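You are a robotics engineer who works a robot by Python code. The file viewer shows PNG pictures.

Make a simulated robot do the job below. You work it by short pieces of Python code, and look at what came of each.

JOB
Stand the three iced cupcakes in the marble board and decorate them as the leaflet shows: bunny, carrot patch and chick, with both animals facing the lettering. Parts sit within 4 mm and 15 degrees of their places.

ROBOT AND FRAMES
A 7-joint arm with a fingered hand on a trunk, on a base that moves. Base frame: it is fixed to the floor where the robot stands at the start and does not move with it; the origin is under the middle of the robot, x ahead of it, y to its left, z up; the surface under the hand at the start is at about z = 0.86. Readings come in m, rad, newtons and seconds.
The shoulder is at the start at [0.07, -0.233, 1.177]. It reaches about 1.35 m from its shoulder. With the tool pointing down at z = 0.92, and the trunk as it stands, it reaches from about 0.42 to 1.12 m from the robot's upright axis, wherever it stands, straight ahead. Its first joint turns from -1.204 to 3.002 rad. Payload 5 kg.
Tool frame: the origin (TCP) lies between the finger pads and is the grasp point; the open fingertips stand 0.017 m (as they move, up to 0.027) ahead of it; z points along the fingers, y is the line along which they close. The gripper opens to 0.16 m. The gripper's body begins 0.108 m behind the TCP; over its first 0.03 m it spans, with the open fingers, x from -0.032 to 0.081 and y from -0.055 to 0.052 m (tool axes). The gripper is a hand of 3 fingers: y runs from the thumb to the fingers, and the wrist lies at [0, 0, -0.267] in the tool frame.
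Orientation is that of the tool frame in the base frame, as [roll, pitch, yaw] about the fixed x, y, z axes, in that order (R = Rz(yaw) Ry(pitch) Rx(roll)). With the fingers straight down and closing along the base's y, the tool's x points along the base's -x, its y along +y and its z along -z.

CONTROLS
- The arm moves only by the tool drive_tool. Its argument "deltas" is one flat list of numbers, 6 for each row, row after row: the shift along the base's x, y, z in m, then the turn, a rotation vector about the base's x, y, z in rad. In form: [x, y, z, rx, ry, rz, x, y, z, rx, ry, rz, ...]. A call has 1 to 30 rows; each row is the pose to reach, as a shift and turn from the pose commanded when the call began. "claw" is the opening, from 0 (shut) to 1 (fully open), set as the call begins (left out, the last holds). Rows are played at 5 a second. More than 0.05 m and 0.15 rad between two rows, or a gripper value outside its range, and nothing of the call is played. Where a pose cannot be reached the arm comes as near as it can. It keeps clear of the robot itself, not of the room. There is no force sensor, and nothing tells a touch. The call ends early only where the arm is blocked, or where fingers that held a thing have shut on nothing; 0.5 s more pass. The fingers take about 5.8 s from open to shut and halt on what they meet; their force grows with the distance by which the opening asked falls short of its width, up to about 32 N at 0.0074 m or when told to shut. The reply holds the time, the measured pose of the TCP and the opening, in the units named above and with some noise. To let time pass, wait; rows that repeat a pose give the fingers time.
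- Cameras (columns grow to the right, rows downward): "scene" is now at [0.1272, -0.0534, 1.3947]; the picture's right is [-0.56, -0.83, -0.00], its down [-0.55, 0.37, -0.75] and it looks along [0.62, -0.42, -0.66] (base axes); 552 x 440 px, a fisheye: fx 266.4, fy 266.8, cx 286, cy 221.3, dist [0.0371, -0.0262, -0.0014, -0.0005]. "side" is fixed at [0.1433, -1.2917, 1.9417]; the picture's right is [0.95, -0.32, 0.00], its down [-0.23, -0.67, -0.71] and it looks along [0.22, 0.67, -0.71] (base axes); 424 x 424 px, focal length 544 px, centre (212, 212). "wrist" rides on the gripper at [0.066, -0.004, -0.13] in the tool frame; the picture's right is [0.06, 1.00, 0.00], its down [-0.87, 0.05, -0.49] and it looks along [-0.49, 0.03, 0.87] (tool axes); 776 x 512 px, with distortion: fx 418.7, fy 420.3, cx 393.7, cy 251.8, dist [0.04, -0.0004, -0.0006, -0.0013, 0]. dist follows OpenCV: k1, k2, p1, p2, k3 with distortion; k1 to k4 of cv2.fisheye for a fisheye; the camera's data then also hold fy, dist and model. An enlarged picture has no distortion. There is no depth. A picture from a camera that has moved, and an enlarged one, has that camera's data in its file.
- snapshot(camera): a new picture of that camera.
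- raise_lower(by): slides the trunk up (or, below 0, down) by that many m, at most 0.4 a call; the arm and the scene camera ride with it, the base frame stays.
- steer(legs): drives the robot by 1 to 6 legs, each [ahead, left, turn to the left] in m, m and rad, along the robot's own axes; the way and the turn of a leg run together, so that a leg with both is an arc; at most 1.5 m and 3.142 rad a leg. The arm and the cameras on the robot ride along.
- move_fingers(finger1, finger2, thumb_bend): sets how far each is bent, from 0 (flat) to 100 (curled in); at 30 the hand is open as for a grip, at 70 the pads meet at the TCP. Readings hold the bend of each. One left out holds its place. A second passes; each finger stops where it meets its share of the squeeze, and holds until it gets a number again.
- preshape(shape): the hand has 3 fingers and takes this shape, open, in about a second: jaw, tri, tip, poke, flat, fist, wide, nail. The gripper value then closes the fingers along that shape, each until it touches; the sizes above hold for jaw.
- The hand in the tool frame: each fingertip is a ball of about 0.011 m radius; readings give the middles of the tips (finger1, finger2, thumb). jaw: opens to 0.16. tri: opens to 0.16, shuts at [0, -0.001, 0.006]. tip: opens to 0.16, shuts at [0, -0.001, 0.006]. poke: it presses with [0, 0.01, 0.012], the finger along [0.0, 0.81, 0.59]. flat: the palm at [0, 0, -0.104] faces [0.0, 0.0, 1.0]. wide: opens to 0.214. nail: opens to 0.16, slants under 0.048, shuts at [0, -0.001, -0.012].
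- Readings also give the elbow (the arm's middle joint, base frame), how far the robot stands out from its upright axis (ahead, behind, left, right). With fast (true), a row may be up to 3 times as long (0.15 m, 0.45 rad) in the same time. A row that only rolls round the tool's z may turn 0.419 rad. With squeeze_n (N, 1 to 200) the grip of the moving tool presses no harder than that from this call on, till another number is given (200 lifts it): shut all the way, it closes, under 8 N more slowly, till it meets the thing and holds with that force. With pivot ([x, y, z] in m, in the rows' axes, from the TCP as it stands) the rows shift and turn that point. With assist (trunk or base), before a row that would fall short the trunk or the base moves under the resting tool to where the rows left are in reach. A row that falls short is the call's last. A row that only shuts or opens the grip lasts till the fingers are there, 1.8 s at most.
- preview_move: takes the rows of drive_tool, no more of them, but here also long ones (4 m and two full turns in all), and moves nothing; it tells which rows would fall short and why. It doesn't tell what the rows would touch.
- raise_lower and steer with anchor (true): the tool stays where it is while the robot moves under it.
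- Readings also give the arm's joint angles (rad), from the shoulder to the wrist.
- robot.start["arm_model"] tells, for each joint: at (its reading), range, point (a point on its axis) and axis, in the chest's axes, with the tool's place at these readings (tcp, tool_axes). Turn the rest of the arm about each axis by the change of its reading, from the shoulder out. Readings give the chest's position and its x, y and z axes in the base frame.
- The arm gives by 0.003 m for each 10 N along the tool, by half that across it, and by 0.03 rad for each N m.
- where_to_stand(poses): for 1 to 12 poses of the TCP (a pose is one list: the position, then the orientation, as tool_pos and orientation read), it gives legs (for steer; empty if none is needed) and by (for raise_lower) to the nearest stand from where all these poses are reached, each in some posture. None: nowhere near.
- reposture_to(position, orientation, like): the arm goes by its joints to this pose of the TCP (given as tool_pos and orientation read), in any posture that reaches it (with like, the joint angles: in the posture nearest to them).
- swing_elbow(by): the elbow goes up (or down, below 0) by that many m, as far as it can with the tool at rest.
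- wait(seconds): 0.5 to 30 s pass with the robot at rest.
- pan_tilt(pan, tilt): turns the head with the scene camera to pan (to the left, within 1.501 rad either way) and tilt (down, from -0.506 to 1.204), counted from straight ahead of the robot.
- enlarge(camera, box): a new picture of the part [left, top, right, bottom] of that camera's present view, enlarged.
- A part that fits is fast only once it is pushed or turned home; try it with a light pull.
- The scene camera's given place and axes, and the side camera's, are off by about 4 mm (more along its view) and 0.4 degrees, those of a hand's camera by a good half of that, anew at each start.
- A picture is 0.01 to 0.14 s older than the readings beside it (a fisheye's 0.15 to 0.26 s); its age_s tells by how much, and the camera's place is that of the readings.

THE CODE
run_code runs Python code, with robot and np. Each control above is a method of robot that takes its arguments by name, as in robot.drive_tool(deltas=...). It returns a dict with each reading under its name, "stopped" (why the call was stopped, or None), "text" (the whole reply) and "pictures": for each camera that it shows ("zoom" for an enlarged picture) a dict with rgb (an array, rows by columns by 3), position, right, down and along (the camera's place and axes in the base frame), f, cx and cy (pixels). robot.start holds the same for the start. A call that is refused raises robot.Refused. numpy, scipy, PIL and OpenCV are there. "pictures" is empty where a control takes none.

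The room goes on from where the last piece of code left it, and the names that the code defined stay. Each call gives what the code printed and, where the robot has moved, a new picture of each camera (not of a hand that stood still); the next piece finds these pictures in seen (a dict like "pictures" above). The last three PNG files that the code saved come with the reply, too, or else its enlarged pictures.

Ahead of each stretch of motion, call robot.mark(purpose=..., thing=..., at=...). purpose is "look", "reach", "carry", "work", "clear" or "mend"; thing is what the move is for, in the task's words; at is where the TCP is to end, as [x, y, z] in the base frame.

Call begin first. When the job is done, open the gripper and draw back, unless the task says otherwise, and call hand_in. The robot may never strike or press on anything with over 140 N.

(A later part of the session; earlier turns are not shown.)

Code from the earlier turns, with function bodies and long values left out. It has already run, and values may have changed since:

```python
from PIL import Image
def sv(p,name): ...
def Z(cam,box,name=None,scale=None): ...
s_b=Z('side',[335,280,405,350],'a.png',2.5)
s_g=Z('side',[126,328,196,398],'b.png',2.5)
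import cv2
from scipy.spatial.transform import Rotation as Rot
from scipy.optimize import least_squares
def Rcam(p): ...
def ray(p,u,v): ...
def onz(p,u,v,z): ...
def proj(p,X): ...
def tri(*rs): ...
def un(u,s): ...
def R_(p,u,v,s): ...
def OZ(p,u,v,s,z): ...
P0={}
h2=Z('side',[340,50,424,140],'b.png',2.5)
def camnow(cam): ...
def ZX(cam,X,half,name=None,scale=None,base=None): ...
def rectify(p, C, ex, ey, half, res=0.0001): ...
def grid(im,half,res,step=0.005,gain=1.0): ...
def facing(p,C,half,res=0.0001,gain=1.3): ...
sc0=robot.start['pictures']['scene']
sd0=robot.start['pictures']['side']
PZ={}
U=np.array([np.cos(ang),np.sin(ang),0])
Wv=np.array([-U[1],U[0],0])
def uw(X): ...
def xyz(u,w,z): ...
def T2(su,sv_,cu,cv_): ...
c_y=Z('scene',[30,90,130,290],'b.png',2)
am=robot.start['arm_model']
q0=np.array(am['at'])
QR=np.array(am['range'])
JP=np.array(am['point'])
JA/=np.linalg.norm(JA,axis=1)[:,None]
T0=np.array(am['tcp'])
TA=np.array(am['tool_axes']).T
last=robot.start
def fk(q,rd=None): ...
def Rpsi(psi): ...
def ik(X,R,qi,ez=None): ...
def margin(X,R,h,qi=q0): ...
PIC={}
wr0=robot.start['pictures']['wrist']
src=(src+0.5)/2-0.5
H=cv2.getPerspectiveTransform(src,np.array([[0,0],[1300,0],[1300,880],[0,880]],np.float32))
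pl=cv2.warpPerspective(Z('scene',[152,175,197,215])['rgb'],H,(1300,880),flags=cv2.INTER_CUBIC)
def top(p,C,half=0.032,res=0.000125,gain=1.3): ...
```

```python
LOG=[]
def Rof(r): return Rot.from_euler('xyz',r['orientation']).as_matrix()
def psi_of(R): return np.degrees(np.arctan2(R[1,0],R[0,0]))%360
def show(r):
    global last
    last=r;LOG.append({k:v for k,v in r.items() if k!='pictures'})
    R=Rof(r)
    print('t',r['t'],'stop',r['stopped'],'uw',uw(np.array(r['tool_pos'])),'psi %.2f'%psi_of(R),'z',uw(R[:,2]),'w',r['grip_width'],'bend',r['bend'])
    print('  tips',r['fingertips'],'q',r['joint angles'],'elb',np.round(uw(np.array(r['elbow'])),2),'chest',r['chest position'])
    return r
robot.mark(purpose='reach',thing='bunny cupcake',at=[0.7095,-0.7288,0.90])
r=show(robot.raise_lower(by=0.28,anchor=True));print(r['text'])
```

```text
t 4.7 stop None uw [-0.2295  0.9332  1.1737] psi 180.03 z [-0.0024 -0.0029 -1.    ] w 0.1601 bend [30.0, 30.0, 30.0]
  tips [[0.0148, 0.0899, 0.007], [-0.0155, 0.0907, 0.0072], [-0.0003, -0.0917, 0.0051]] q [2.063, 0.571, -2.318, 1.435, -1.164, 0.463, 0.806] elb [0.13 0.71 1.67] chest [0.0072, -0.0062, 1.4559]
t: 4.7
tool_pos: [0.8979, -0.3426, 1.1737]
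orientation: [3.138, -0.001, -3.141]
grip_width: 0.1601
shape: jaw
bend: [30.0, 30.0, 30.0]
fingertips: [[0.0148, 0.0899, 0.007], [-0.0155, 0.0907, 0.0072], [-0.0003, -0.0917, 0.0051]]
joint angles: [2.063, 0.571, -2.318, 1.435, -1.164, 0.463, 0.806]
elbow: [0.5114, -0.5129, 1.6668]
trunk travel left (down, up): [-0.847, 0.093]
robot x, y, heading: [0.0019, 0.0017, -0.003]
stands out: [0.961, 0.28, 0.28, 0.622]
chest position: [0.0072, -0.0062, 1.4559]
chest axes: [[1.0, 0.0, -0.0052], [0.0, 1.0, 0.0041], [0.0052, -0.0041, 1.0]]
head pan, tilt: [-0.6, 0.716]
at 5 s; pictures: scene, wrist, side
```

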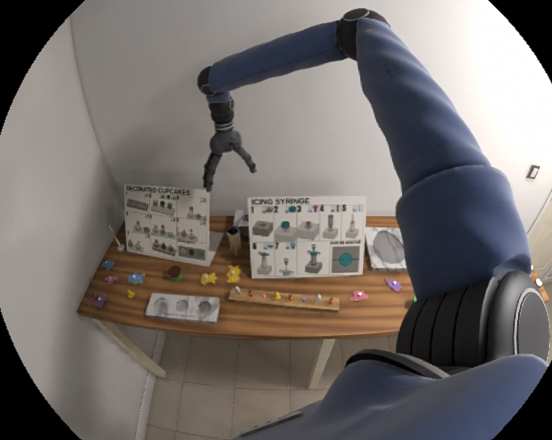

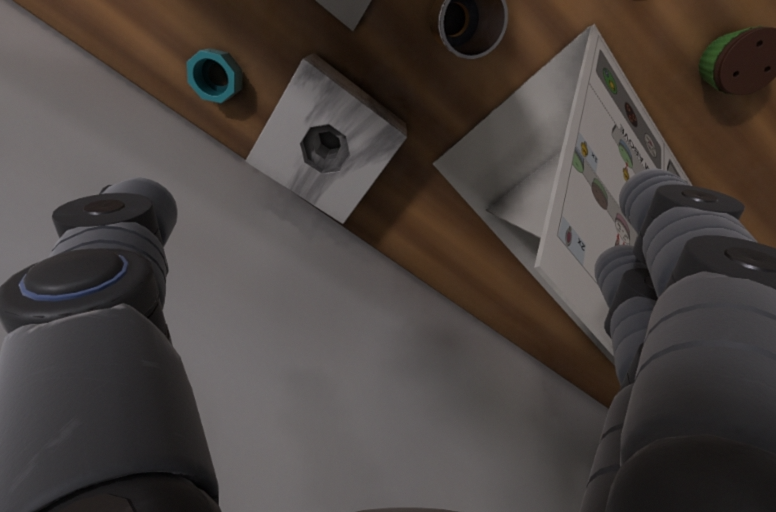

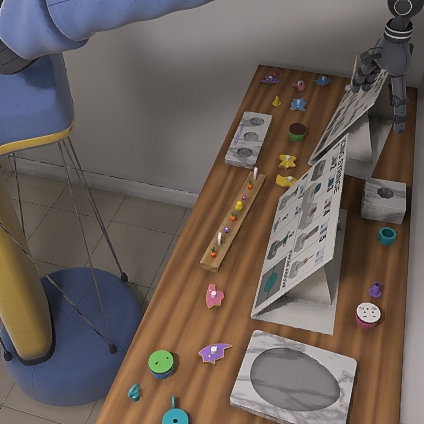

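```python
sc1=seen['scene'];wr1=seen['wrist']
for k in ['pockL','pockM','pockR','brown','car1','car3','ear2top','nose','chickhead','flower','car2','ear1top']:
    PIC['sc1',k]=ZX('scene',P0[k],16,base=sc1)
print('table edge',uw(onz(wr1,100,60,0.864)),uw(onz(wr1,608,406,0.864)))
a=ZX('scene',xyz(0.255,0.89,1.13),12,base=sc1);b=ZX('side',xyz(0.255,0.89,1.13),30,base=sd0)
Image.fromarray(np.hstack([a['rgb'][:424],b['rgb']])).save('a.png')
from scipy.interpolate import PchipInterpolator, CubicSpline
CP=np.array(last['tool_pos']);CPSI=180.0;CT=np.zeros(3)   # commanded position, yaw, tilt (rotation vector, base axes)
def Rcmd(psi,t): return Rot.from_rotvec(t).as_matrix()@Rpsi(psi)
def plan(wps,psi=None,tilt=None,vmax=0.045,wmax=0.14,rwin=(0,1),blend=0.05,nmin=1,ease=True):
    pts=[CP]+[np.array(w,float) for w in wps]
    psi=CPSI if psi is None else psi; tilt=CT if tilt is None else np.array(tilt,float)
    poly=[pts[0]]
    for i in range(1,len(pts)-1):
        a,b,c=pts[i-1],pts[i],pts[i+1];la=np.linalg.norm(b-a);lc=np.linalg.norm(c-b)
        p0=b+(a-b)/la*min(blend,la*0.5);p2=b+(c-b)/lc*min(blend,lc*0.5)
        for t in np.linspace(0,1,15): poly.append((1-t)**2*p0+2*t*(1-t)*b+t*t*p2)
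    poly.append(pts[-1]);poly=np.array(poly)
    s=np.r_[0,np.cumsum(np.linalg.norm(np.diff(poly,axis=0),axis=1)+1e-9)];L=s[-1]
    for n in range(nmin,200):
        t=np.arange(n+1)/n
        if ease and n>2:
            r_=min(0.5,4/n); tt=np.linspace(0,1,1001);v=np.minimum(1,np.minimum(tt,1-tt)/r_+0.1);f=np.interp(t,tt,np.r_[0,np.cumsum(v[1:])]/v[1:].sum())
        else: f=t
        X=np.array([np.interp(f*L,s,poly[:,k]) for k in range(3)]).T
        g=np.clip((f-rwin[0])/(rwin[1]-rwin[0]),0,1)
        ps=CPSI+(psi-CPSI)*g;ts=CT+(tilt-CT)*g[:,None]
        Rs=[Rcmd(a,b) for a,b in zip(ps,ts)]
        dr=max(np.linalg.norm(Rot.from_matrix(Rs[i+1]@Rs[i].T).as_rotvec()) for i in range(n))
        if np.linalg.norm(np.diff(X,axis=0),axis=1).max()<=vmax and dr<=wmax: break
    return list(zip(X[1:],ps[1:],ts[1:]))
def rows_of(pl):
    R0=Rcmd(CPSI,CT)
    return [float(v) for X,p,t in pl for v in np.r_[X-CP,Rot.from_matrix(Rcmd(p,t)@R0.T).as_rotvec()]]
def prev(pl):
    st=max(1,int(np.ceil(len(pl)/30)));sub=pl[::-1][::st][::-1]
    print(len(pl),'rows;',robot.preview_move(deltas=rows_of(sub))['text'])
def run(pl,**kw):
    global CP,CPSI,CT
    for i in range(0,len(pl),30):
        ch=pl[i:i+30];r=robot.drive_tool(deltas=rows_of(ch),**kw)
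        CP,CPSI,CT=ch[-1]
        if r['stopped']: print(r['text']);break
    show(r)
    print('  err mm',np.round(uw(np.array(r['tool_pos'])-CP)*1000,1),'deg',np.round(np.degrees(uw(Rot.from_matrix(Rof(r)@Rcmd(CPSI,CT).T).as_rotvec())),2))
    return r
pl=plan([xyz(-0.1,0.99,1.185),xyz(0.12,0.998,1.16),xyz(0.195,0.998,1.05)],psi=155,rwin=(0,0.6),blend=0.08)
prev(pl)
```

```text
table edge [0.0009 1.0847 0.864 ] [-0.7582  1.0858  0.864 ]
15 rows; every row is in reach
fingertips at the last pose, as now bent (base frame): [[0.733, -0.639, 1.046], [0.76, -0.652, 1.046], [0.669, -0.811, 1.048]]
at 5 s; pictures: scene, wrist, side, a.png
```

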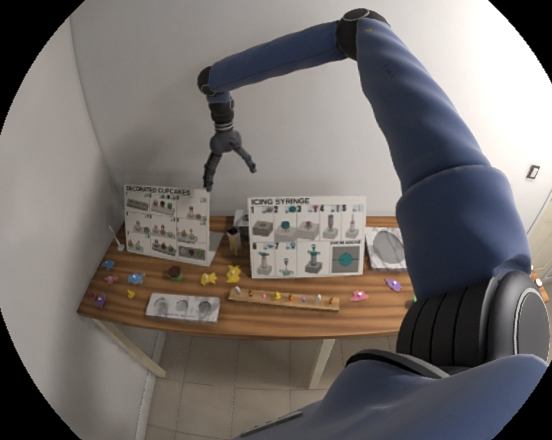

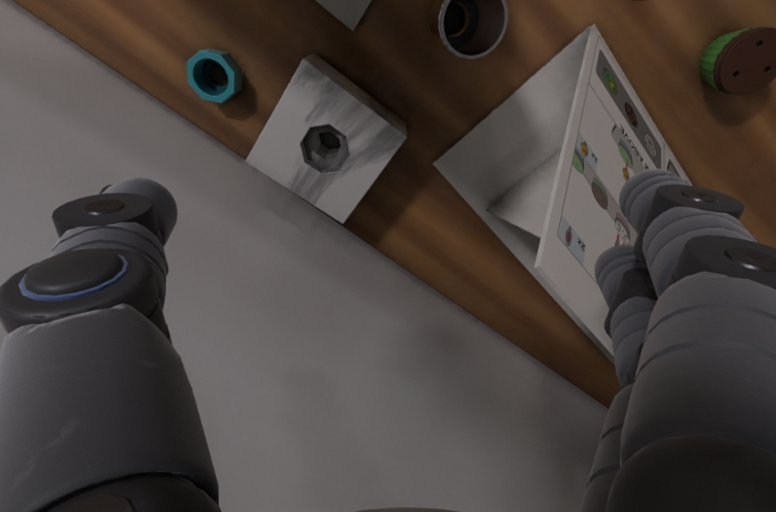

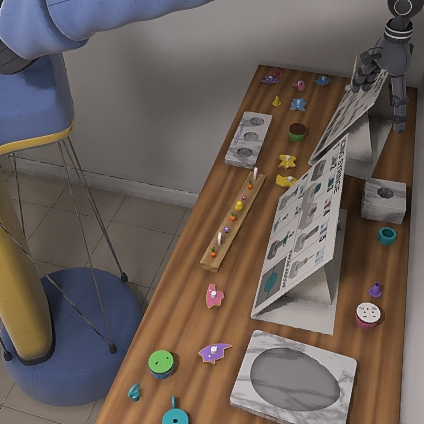

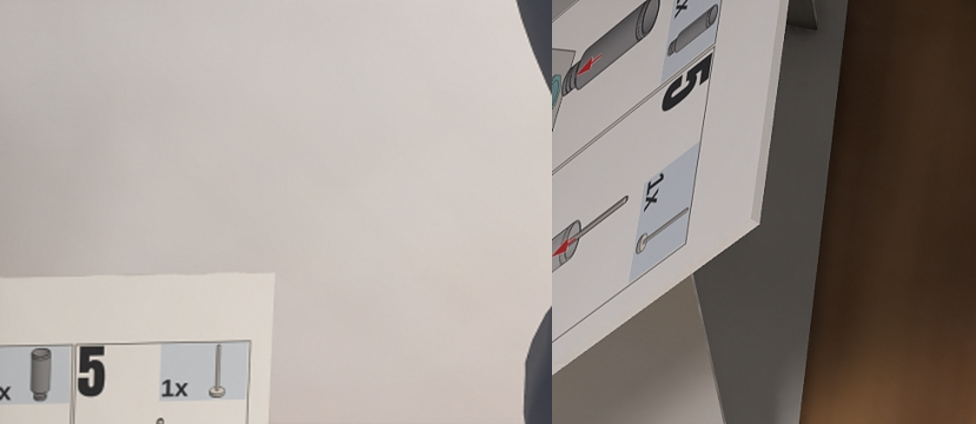

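```python
X,e=tri(ray(a,275,273),ray(b,760-552,222));print(uw(X),e)
robot.mark(purpose='reach',thing='bunny cupcake',at=[0.7095,-0.7288,0.90])
r=run(pl,claw=0.5)
```

```text
[0.2567 0.8906 1.13  ] [np.float64(0.002078482109816633), np.float64(0.0020784821098168106)]
t 8.7 stop None uw [0.1942 0.9952 1.0525] psi 154.87 z [-0.0034 -0.0016 -1.    ] w 0.0788 bend [50.0, 50.0, 50.0]
  tips [[0.0148, 0.0498, 0.0063], [-0.0146, 0.0496, 0.0059], [0.0002, -0.0523, 0.0054]] q [2.019, 1.192, -2.307, 1.475, -1.267, 0.187, 0.691] elb [0.45 0.66 1.53] chest [0.0043, -0.009, 1.4562]
  err mm [-0.8 -2.8  2.5] deg [-0.09  0.19 -0.13]
at 9 s; pictures: scene, wrist, side
```

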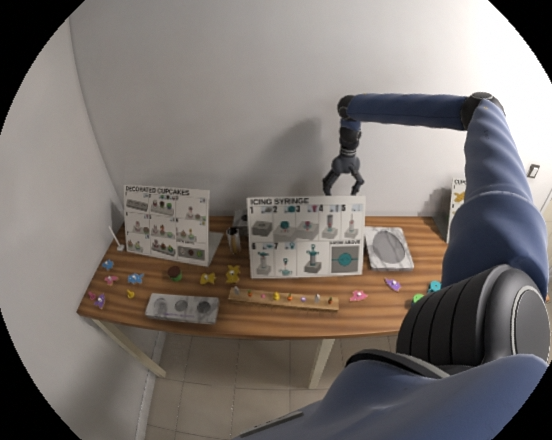

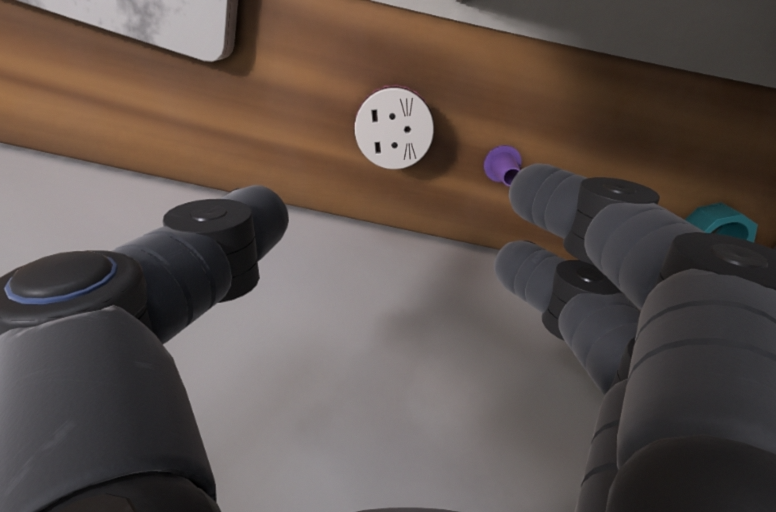

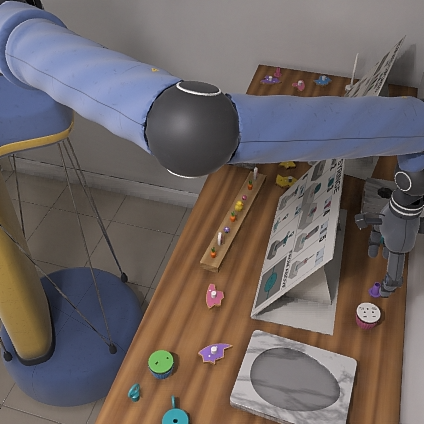

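```python
wr=seen['wrist'];sc=seen['scene']
def tool2base(P,rd=None):
    rd=rd or last; return np.array(rd['tool_pos'])+np.atleast_2d(P)@Rof(rd).T
def base2tool(X,rd=None):
    rd=rd or last; return (np.atleast_2d(X)-np.array(rd['tool_pos']))@Rof(rd)
def drawsph(p,im,C,r,col=(255,0,0),s=1):
    d=C-p['position'];D=np.linalg.norm(d);d/=D;e1=np.cross(d,[0.3,0.2,1]);e1/=np.linalg.norm(e1);e2=np.cross(d,e1)
    t=np.linspace(0,2*np.pi,90)[:,None];rr=r*D/np.sqrt(D*D-r*r)
    for u,v in proj(p,C+rr*(np.cos(t)*e1+np.sin(t)*e2)): cv2.circle(im,(int(round((u+.5)*s-.5)),int(round((v+.5)*s-.5))),1,col,-1)
tips=tool2base(last['fingertips'])
PIC['w1','bunny']=ZX('wrist',P0['bunny'],50,base=wr)
f1=Z('wrist',[470,150,620,310]);f2=Z('wrist',[170,160,320,300])
sdh=ZX('side',tips.mean(0)+[0,0,0.02],45,base=sd0);sch=ZX('scene',tips.mean(0)+[0,0,0.03],26,base=sc)
CAL=[(dict(LOG[-1]),f1,f2,sdh,sch)]
out=[]
for p in (f2,f1,sdh,sch):
    im=p['rgb'].copy()
    for t in tips: drawsph(p,im,t,0.011)
    out.append(im)
Image.fromarray(np.hstack(out[:2])).save('a.png')
Image.fromarray(np.hstack([cv2.resize(out[2],(776,776)),cv2.resize(out[3],(776,776))])).save('b.png')
l3=Z('scene',[425,165,500,245])
Image.fromarray(np.hstack([top(PIC['w1','bunny'],P0['bunny'],gain=1),l3['rgb'][:512]])).save('c.png')
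print(base2tool(wr['position']),Rof(last).T@Rcam(wr))
```

```text
[[ 0.063  -0.0044 -0.1296]] [[ 0.0624 -0.8699 -0.4893]
 [ 0.998   0.0536  0.0321]
 [-0.0017 -0.4903  0.8715]]
at 9 s; pictures: a.png, b.png, c.png
```

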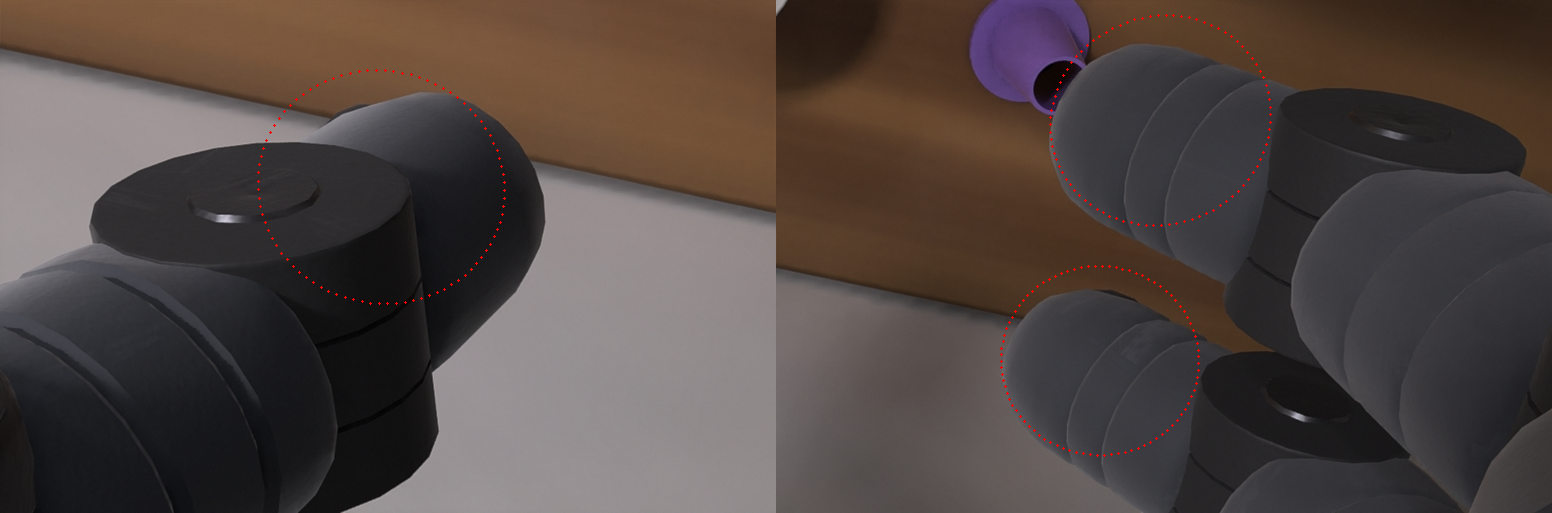

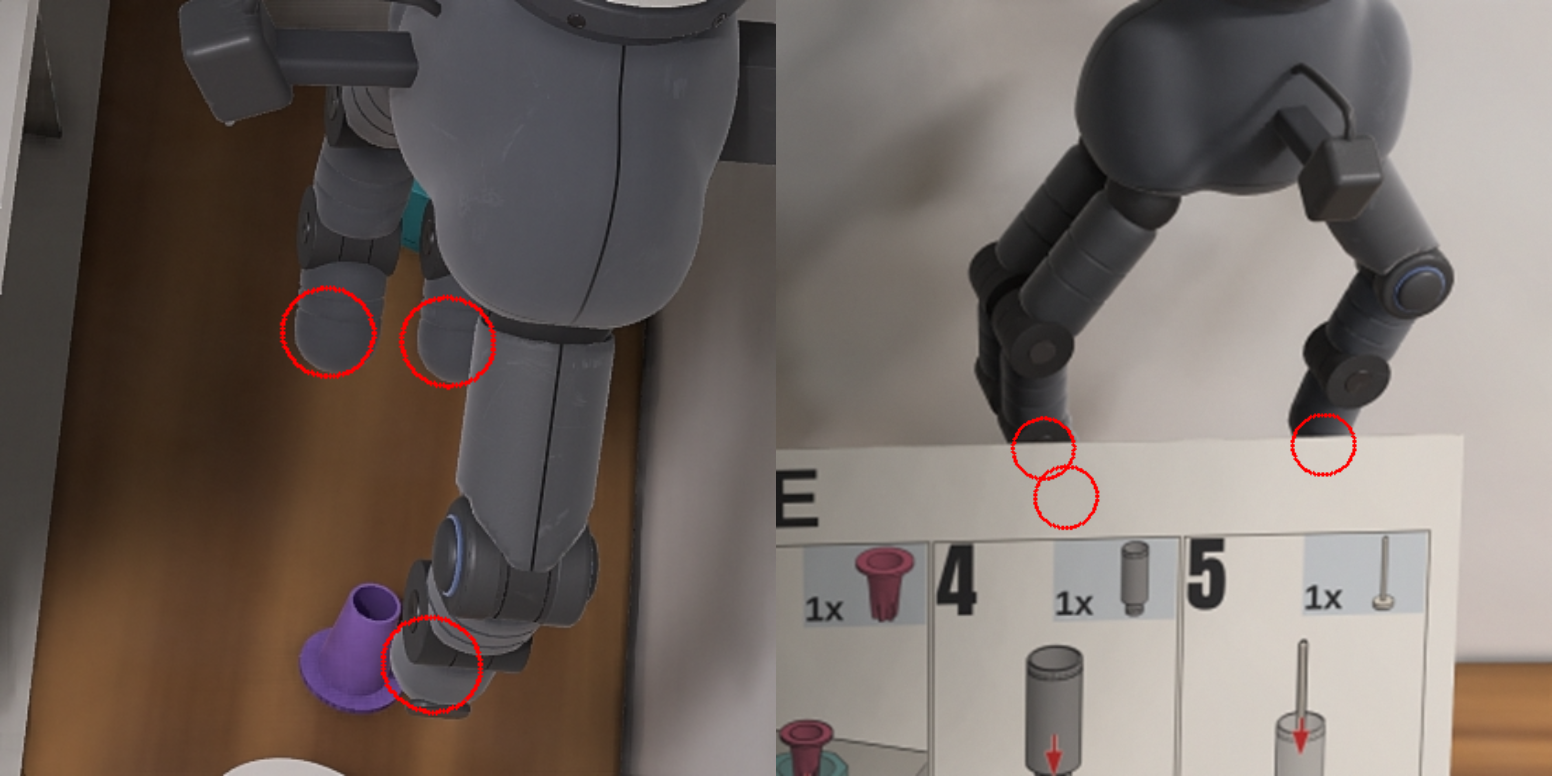

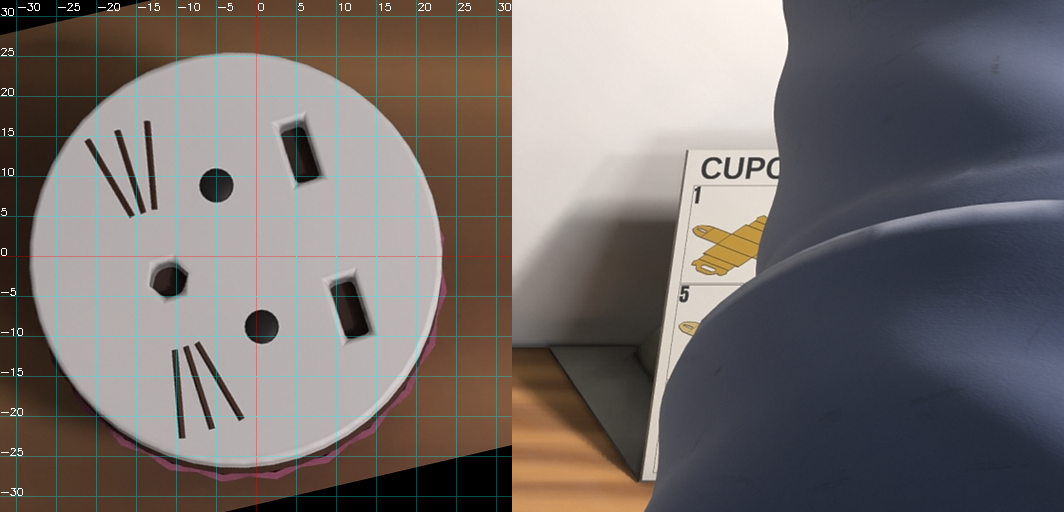

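```python
WC=[(dict(robot.start),wr0),(LOG[0],wr1),(LOG[1],wr)]
def hand_eye():
    ts=np.array([base2tool(p['position'],rd)[0] for rd,p in WC]);Rs=Rot.from_matrix([Rof(rd).T@Rcam(p) for rd,p in WC])
    return ts,Rs
print(hand_eye()[0])
Cb=xyz(0.1942,0.9965,0.898)
tgt=Cb-0.0016*Rpsi(155)[:,1]
pl=plan([tgt],vmax=0.025);prev(pl)
r=run(pl)
wr=r['pictures']['wrist'] if r['pictures'] else camnow('wrist')
WC.append((LOG[-1],wr));print(hand_eye()[0])
```

```text
[[ 0.0654 -0.0037 -0.1299]
 [ 0.0657 -0.005  -0.1299]
 [ 0.063  -0.0044 -0.1296]]
10 rows; every row is in reach
fingertips at the last pose, as now bent (base frame): [[0.714, -0.676, 0.895], [0.742, -0.688, 0.895], [0.685, -0.774, 0.896]]
t 11.1 stop None uw [0.197  0.9956 0.8997] psi 154.87 z [-0.0032 -0.0026 -1.    ] w 0.0791 bend [50.0, 50.0, 50.0]
  tips [[0.0148, 0.0498, 0.0063], [-0.0146, 0.0496, 0.0059], [0.0002, -0.0523, 0.0054]] q [1.642, 1.173, -2.117, 1.381, -1.101, 0.112, 0.665] elb [0.43 0.68 1.45] chest [0.0048, -0.009, 1.4563]
  err mm [ 1.2 -1.2  1.7] deg [-0.15  0.18 -0.13]
[[ 0.0654 -0.0037 -0.1299]
 [ 0.0657 -0.005  -0.1299]
 [ 0.063  -0.0044 -0.1296]
 [ 0.0667 -0.0054 -0.1307]]
at 11 s; pictures: scene, wrist, side
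```

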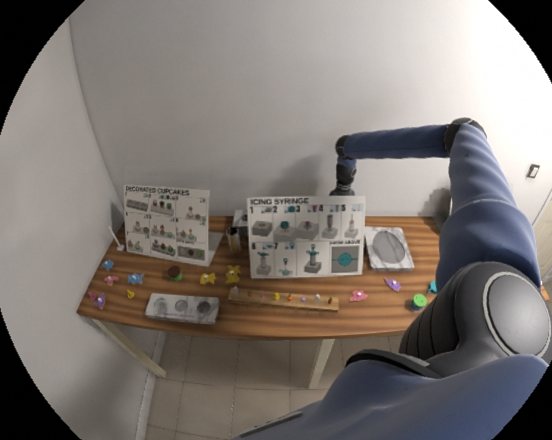

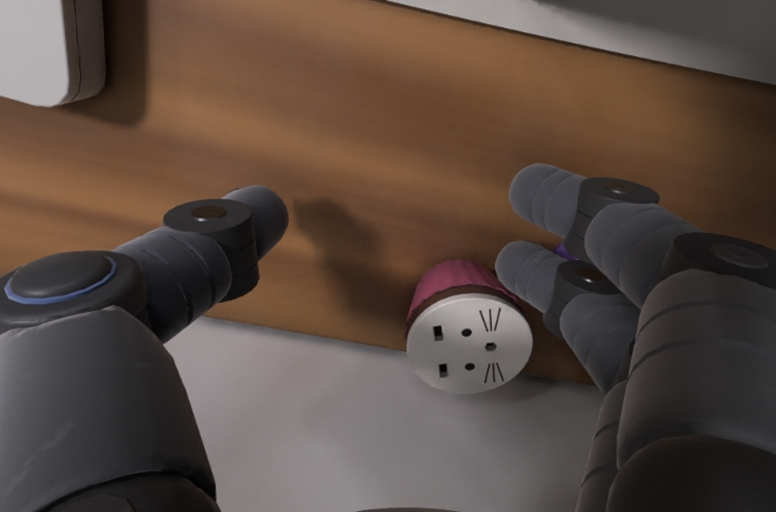

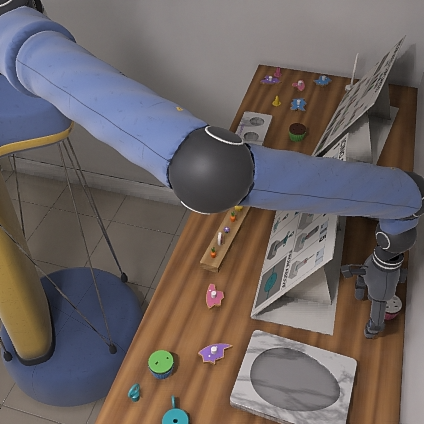

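```python
wr=seen['wrist'];sc=seen['scene']
Xn=onz(wr,468,346,0.8995);print(uw(Xn),base2tool(Xn))
zb=ZX('wrist',Xn,85,base=wr)
zs=Z('side',[340,255,424,345],'a.png',2.5)
PIC['w2','bunny']=zb
PIC['sc2','green']=ZX('scene',P0['green'],18,base=sc)
Image.fromarray(np.hstack([top(zb,Xn,gain=1),zb['rgb'][:512]])).save('b.png')
print('edge',uw(onz(wr,220,320,0.861)),uw(onz(wr,570,383,0.861)))
```

```text
[0.1566 1.0387 0.8995] [[-0.0492  0.0326  0.0002]]
edge [0.2677 1.0819 0.861 ] [0.0762 1.0828 0.861 ]
at 11 s; pictures: a.png, b.png
```

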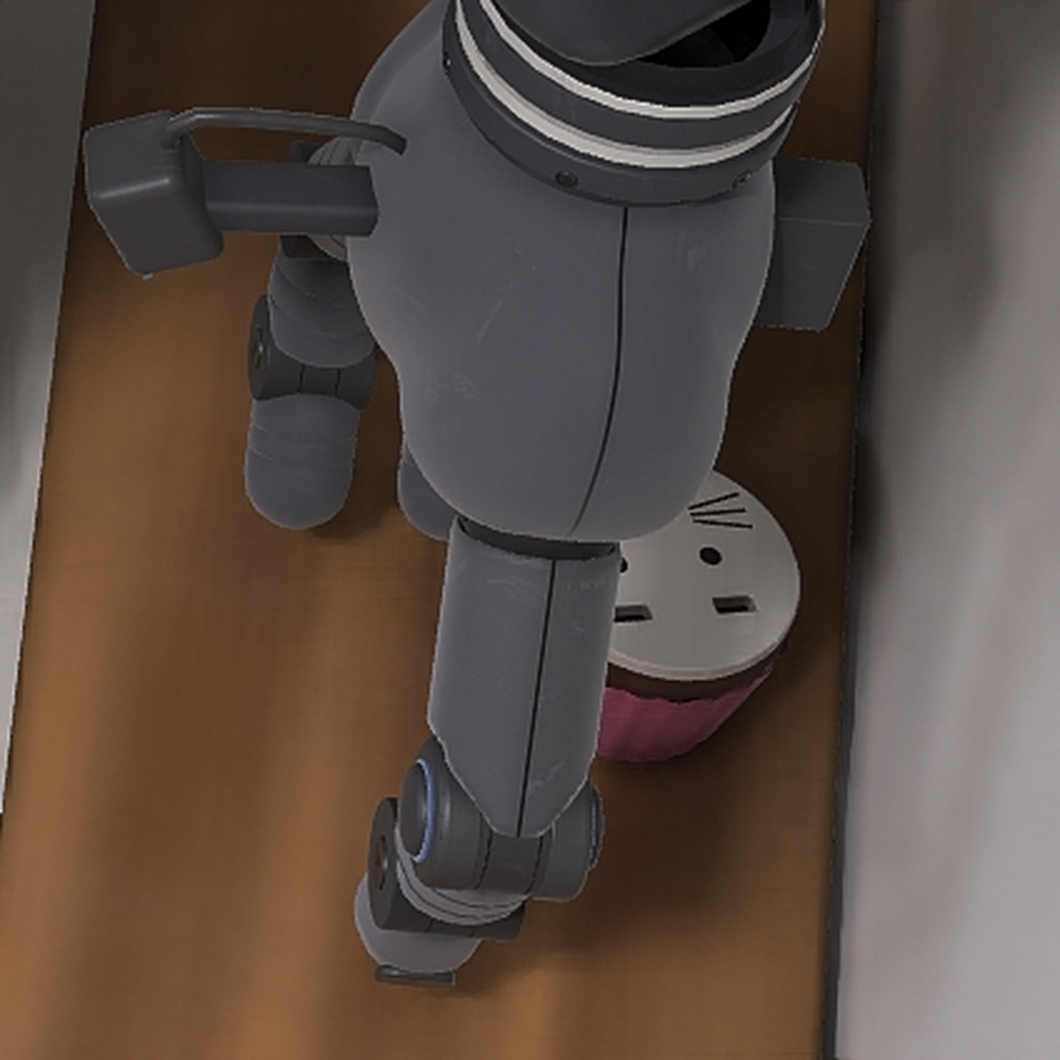

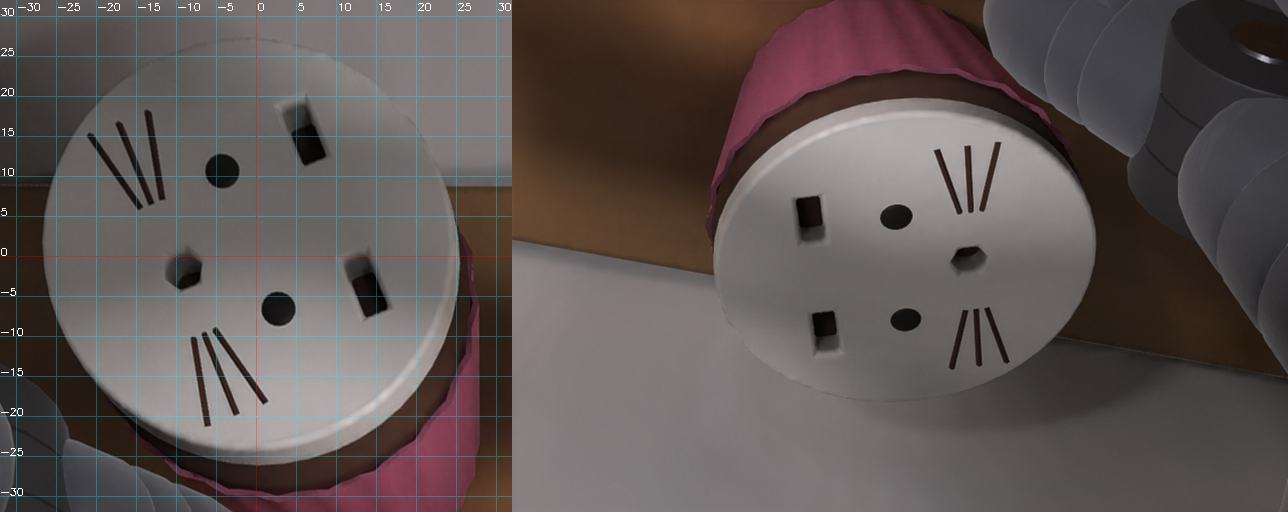

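```python
X,e=tri(R_(s_b,643,68,2.5),ray(f1,1060-776,87));print('nozzle top',uw(X),e)
print('nozzle base wrist',uw(onz(f1,1030-776,43,0.863)),'side',uw(OZ(s_b,603,185,2.5,0.863)))
for p,pts,s in [(h2,[(988,440),(1058,222)],2.5),(c_y,[(553,0),(833,480)],2)]:
    for u,v in pts:
        o,d=R_(p,u,v,s);print(uw(o),uw(d)[1]/uw(d)[0])
print('side: slot',uw(OZ(zs,735,604,2.5,0.8995)),'eye',uw(OZ(zs,711,555,2.5,0.8995)))
print(uw(Xn)+[0.0057,0.0157,0],uw(Xn)+[-0.0043,0.0107,0])
```

```text
nozzle top [0.1021 1.013  0.8932] [np.float64(7.154611992354758e-05), np.float64(7.154611992383438e-05)]
nozzle base wrist [0.102  1.0123 0.863 ] side [0.1025 1.0131 0.863 ]
[0.9804 0.8532 1.9417] -0.13035633815543632
[0.9804 0.8532 1.9417] -0.13076127893939685
[-0.0285  0.135   1.3947] -1.1237196880769642
[-0.0285  0.135   1.3947] -1.125019103320939
side: slot [0.1591 1.0585 0.8995] eye [0.1485 1.0534 0.8995]
[0.1623 1.0544 0.8995] [0.1523 1.0494 0.8995]
at 11 s; pictures: none, as the robot has not moved
```

```python
Cb=xyz(0.157,1.039,0.897)
tgt=Cb-0.002*Rpsi(141)[:,1]
robot.mark(purpose='reach',thing='bunny cupcake',at=list(map(float,tgt)))
pl=plan([CP+[0,0,0.038],tgt+[0,0,0.030]],psi=141,tilt=0.09*U,rwin=(0.3,0.9),blend=0.012,vmax=0.02);prev(pl)
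r=run(pl,claw=0.39)
wr=camnow('wrist');WC.append((LOG[-1],wr))
zb=ZX('wrist',Xn,90,base=wr);PIC['w3','bunny']=zb
Image.fromarray(np.hstack([top(zb,Xn,gain=1),zb['rgb'][:512]])).save('b.png')
print(np.array([uw(t) for t in tool2base(last['fingertips'])]));print(hand_eye()[0][-1])
```

```text
8 rows; every row is in reach
fingertips at the last pose, as now bent (base frame): [[0.783, -0.673, 0.923], [0.806, -0.692, 0.926], [0.73, -0.762, 0.925]]
t 13.1 stop None uw [0.1584 1.0372 0.9297] psi 140.78 z [-0.0026  0.0894 -0.996 ] w 0.0622 bend [55.0, 55.0, 54.0]
  tips [[0.0148, 0.0423, 0.006], [-0.0149, 0.0414, 0.0066], [0.0006, -0.0429, 0.005]] q [1.651, 1.134, -2.07, 1.36, -1.096, 0.049, 0.93] elb [0.41 0.69 1.46] chest [0.0054, -0.0096, 1.4573]
  err mm [-0.6 -1.6  2.7] deg [-0.03  0.16 -0.19]
[[0.115  1.0264 0.9228]
 [0.1183 1.0559 0.9248]
 [0.2011 1.0338 0.9243]]
[ 0.066  -0.0046 -0.1292]
at 13 s; pictures: scene, wrist, side, b.png
```

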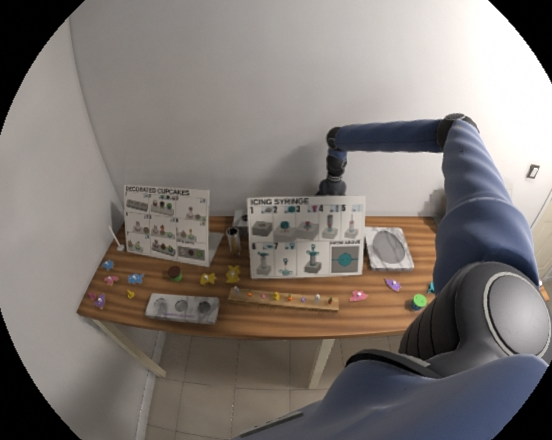

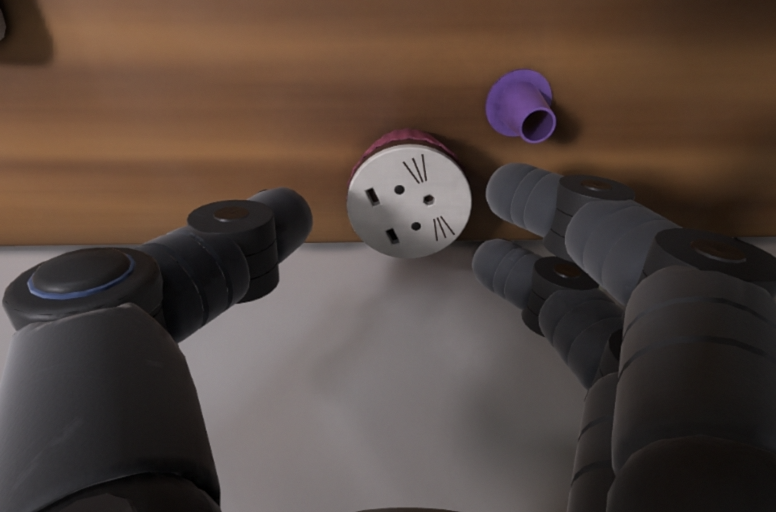

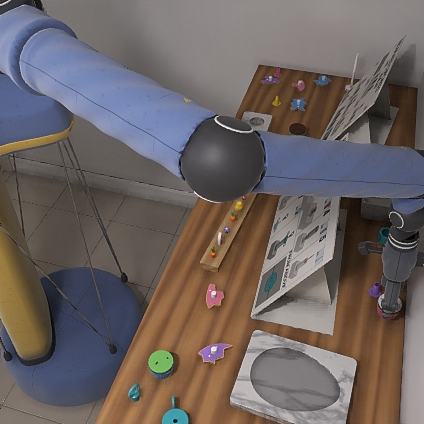

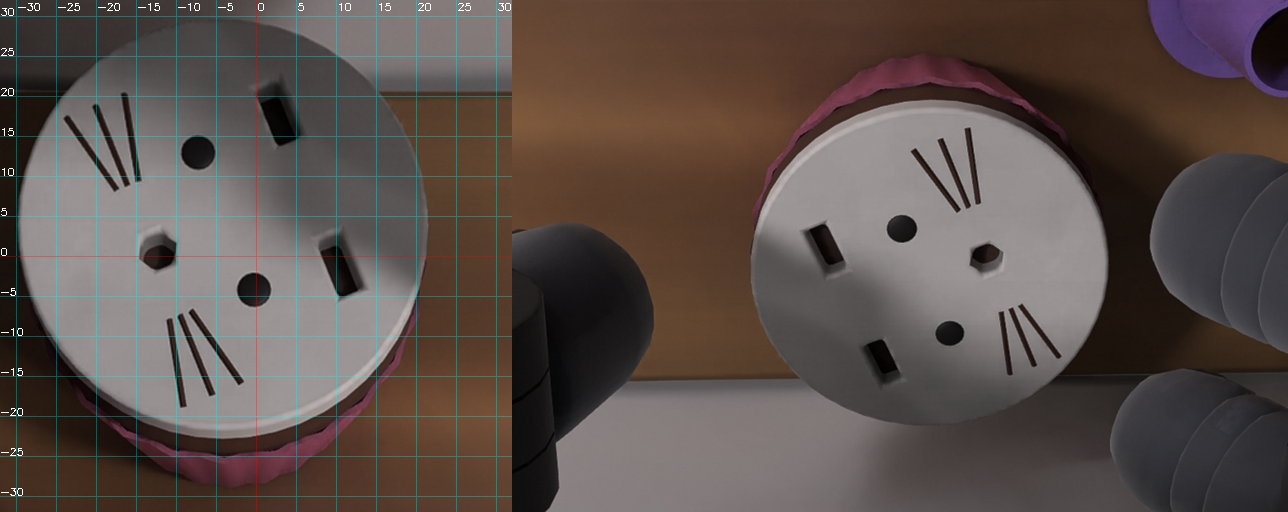

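```python
pl=plan([CP+xyz(-0.0018,0.003,-0.012),CP+xyz(-0.0018,0.003,-0.032)],vmax=0.012,blend=0.006)
r=run(pl)
wr=camnow('wrist');WC.append((LOG[-1],wr))
Image.fromarray(wr['rgb']).save('a.png')
def white_blob(p):
    m=(p['rgb'].min(2)>110).astype(np.uint8);return m
Xc=tool2base([0,0.002,0])[0]
zb=ZX('wrist',Xc,100,base=wr);PIC['w4','bunny']=zb
Image.fromarray(np.hstack([top(zb,Xc,gain=1),zb['rgb'][:512]])).save('b.png')
```

```text
t 14.2 stop None uw [0.1568 1.0404 0.8983] psi 141.06 z [-0.0031  0.0874 -0.9962] w 0.0622 bend [55.0, 55.0, 54.0]
  tips [[0.0148, 0.0423, 0.006], [-0.0149, 0.0414, 0.0066], [0.0006, -0.0429, 0.005]] q [1.593, 1.11, -2.065, 1.319, -1.051, 0.052, 0.923] elb [0.4  0.7  1.45] chest [0.0055, -0.0095, 1.4573]
  err mm [-0.4 -1.4  3.3] deg [-0.14  0.17  0.09]
at 14 s; pictures: scene, wrist, side, a.png, b.png
```

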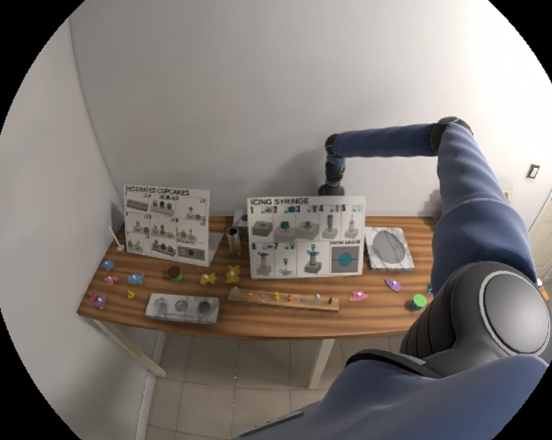

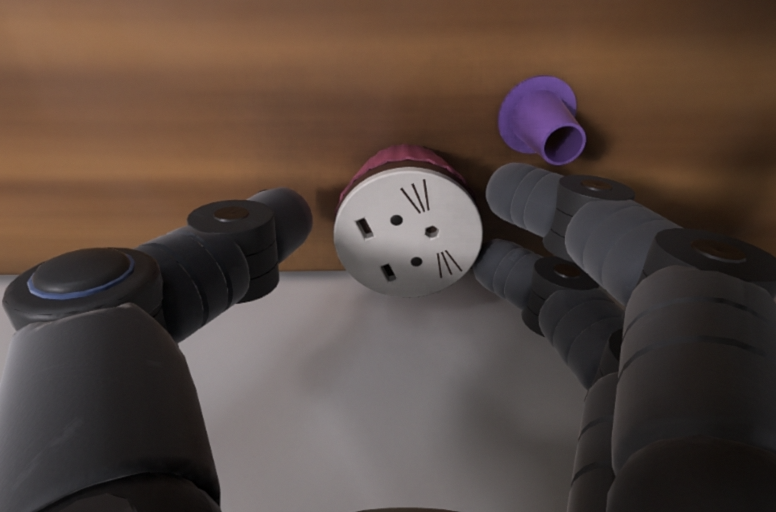

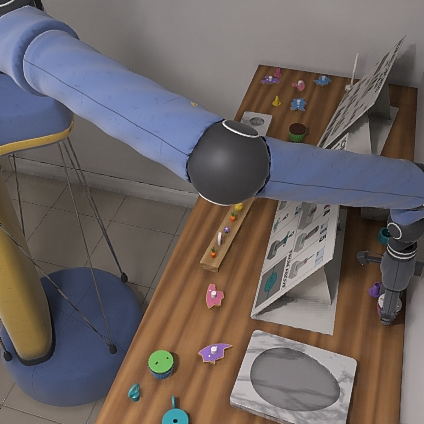

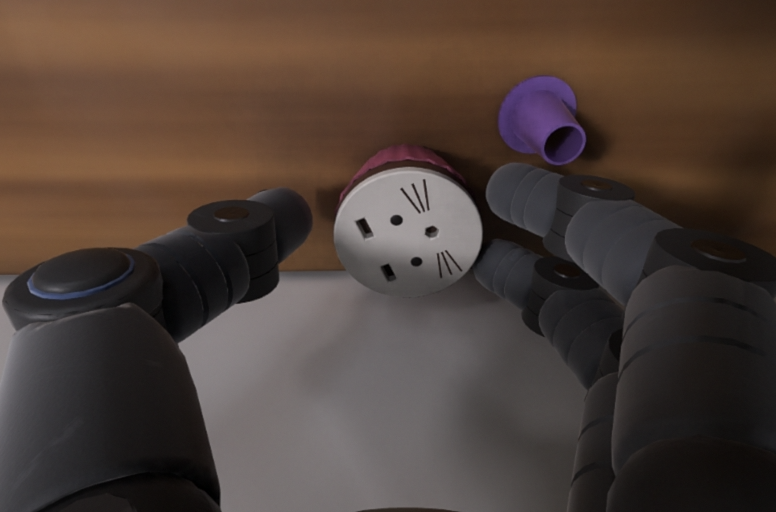

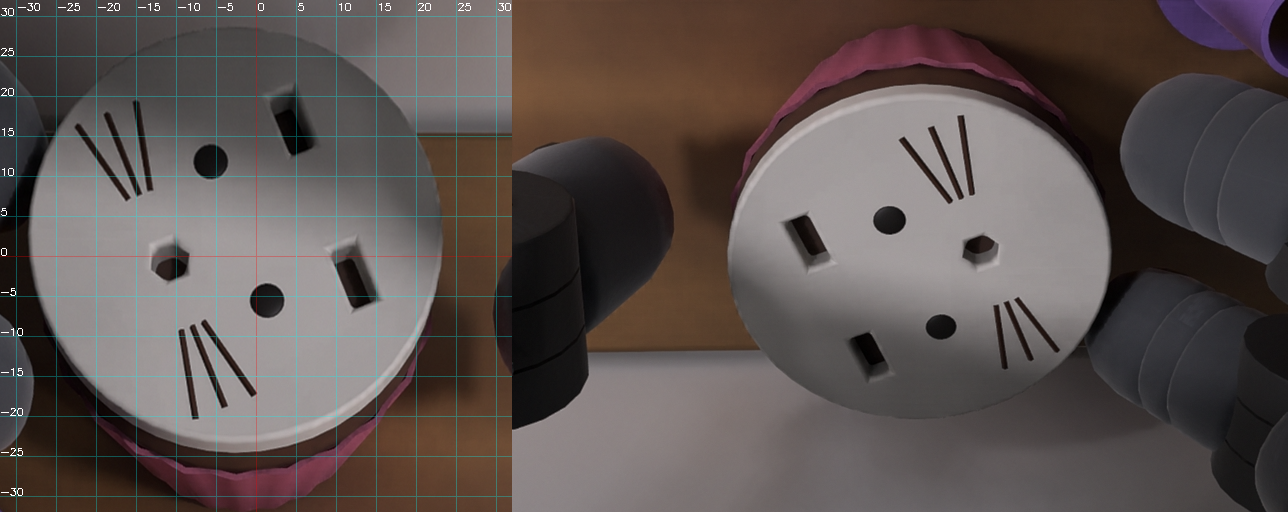

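```python
def grip(c,**kw): return run([(CP,CPSI,CT)],claw=c,**kw)
r=grip(0,squeeze_n=9);print(r['text'])
wr=camnow('wrist');WC.append((LOG[-1],wr))
Xc=tool2base([0,0.002,0])[0]
zb=ZX('wrist',Xc,100,base=wr);PIC['w5','bunny']=zb
Image.fromarray(np.hstack([top(zb,Xc,gain=1),zb['rgb'][:512]])).save('b.png')
print(hand_eye()[0])
```

```text
t 15.8 stop None uw [0.1567 1.0404 0.8986] psi 141.06 z [-0.0041  0.0874 -0.9962] w 0.044 bend [59.0, 58.0, 59.0]
  tips [[0.0154, 0.033, 0.0053], [-0.0157, 0.0336, 0.0073], [0.0001, -0.0333, 0.0052]] q [1.595, 1.112, -2.065, 1.321, -1.051, 0.052, 0.923] elb [0.4  0.7  1.45] chest [0.0054, -0.0096, 1.4573]
  err mm [-0.5 -1.4  3.6] deg [-0.14  0.23  0.1 ]
t: 15.8
tool_pos: [0.7662, -0.7211, 0.8986]
orientation: [3.131, 0.087, 2.462]
grip_width: 0.044
shape: jaw
bend: [59.0, 58.0, 59.0]
fingertips: [[0.0154, 0.033, 0.0053], [-0.0157, 0.0336, 0.0073], [0.0001, -0.0333, 0.0052]]
joint angles: [1.595, 1.112, -2.065, 1.321, -1.051, 0.052, 0.923]
elbow: [0.3498, -0.7228, 1.4451]
joints allow a turn about the tool's z of: [2.094, -4.014]
trunk travel left (down, up): [-0.847, 0.093]
robot x, y, heading: [0.0019, 0.0017, -0.003]
stands out: [0.835, 0.28, 0.28, 0.818]
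chest position: [0.0054, -0.0096, 1.4573]
chest axes: [[1.0, 0.0, -0.0041], [0.0, 1.0, 0.0063], [0.0041, -0.0063, 1.0]]
head pan, tilt: [-0.6, 0.716]
[[ 0.0654 -0.0037 -0.1299]
 [ 0.0657 -0.005  -0.1299]
 [ 0.063  -0.0044 -0.1296]
 [ 0.0667 -0.0054 -0.1307]
 [ 0.066  -0.0046 -0.1292]
 [ 0.0656 -0.0041 -0.1295]
 [ 0.0656 -0.0041 -0.1294]]
at 16 s; pictures: scene, wrist, side, b.png
```

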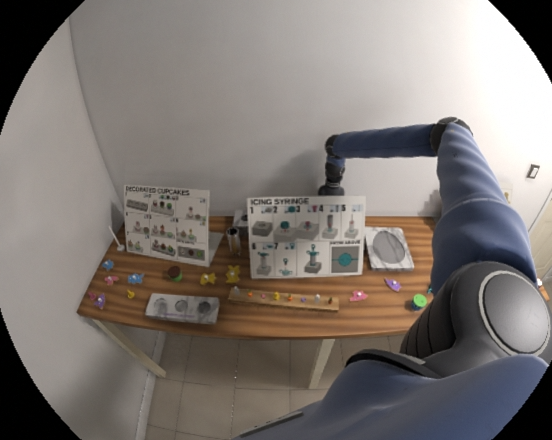

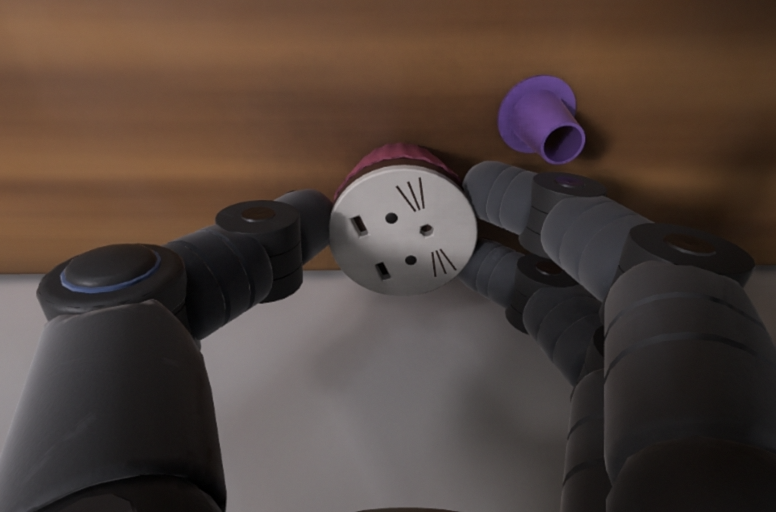

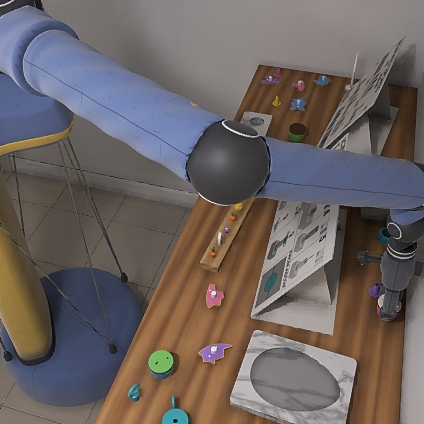

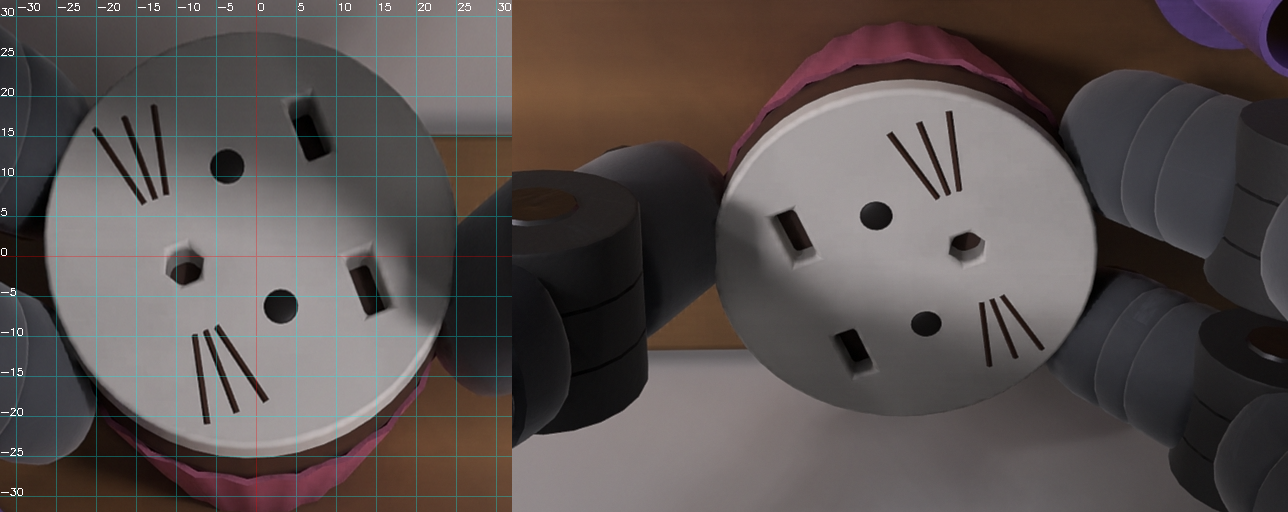

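```python
CP=CP+xyz(-0.0003,-0.0015,0.0025)
t69=Rot.from_rotvec([0,0,np.radians(69)]).apply(CT)
hov=xyz(-0.4828,0.5854,0.94)
robot.mark(purpose='carry',thing='bunny cupcake',at=list(map(float,xyz(-0.4828,0.5854,0.908))))
pl1=plan([CP+[0,0,0.04],xyz(0.13,1.0,1.215),xyz(-0.10,0.78,1.21),xyz(-0.4828,0.5854,1.0),hov],psi=210,tilt=t69,rwin=(0.35,0.9),blend=0.06,vmax=0.049)
prev(pl1)
print(np.array([uw(p[0]) for p in pl1]))
```

```text
27 rows; every row is in reach
fingertips at the last pose, as now bent (base frame): [[0.727, 0.085, 0.934], [0.752, 0.101, 0.935], [0.773, 0.035, 0.936]]
[[ 0.1569  1.0404  0.9085]
 [ 0.1565  1.0397  0.9316]
 [ 0.1539  1.0359  0.9665]
 [ 0.1497  1.0295  1.0121]
 [ 0.145   1.0226  1.0597]
 [ 0.1404  1.0157  1.1073]
 [ 0.1358  1.0087  1.155 ]
 [ 0.1222  0.9935  1.1978]
 [ 0.0906  0.9624  1.2139]
 [ 0.0557  0.929   1.2134]
 [ 0.0208  0.8955  1.2126]
 [-0.0141  0.8621  1.2119]
 [-0.049   0.8287  1.2111]
 [-0.0849  0.7967  1.2077]
 [-0.123   0.7697  1.1957]
 [-0.1618  0.7486  1.1761]
 [-0.2005  0.7289  1.1549]
 [-0.2392  0.7092  1.1336]
 [-0.2779  0.6896  1.1124]
 [-0.3166  0.6699  1.0912]
 [-0.3553  0.6502  1.07  ]
 [-0.394   0.6305  1.0487]
 [-0.4327  0.6109  1.0275]
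 [-0.4673  0.5933  1.0029]
 [-0.4826  0.5855  0.9735]
 [-0.4828  0.5854  0.9507]
 [-0.4828  0.5854  0.94  ]]
at 16 s; pictures: scene, wrist, side
```

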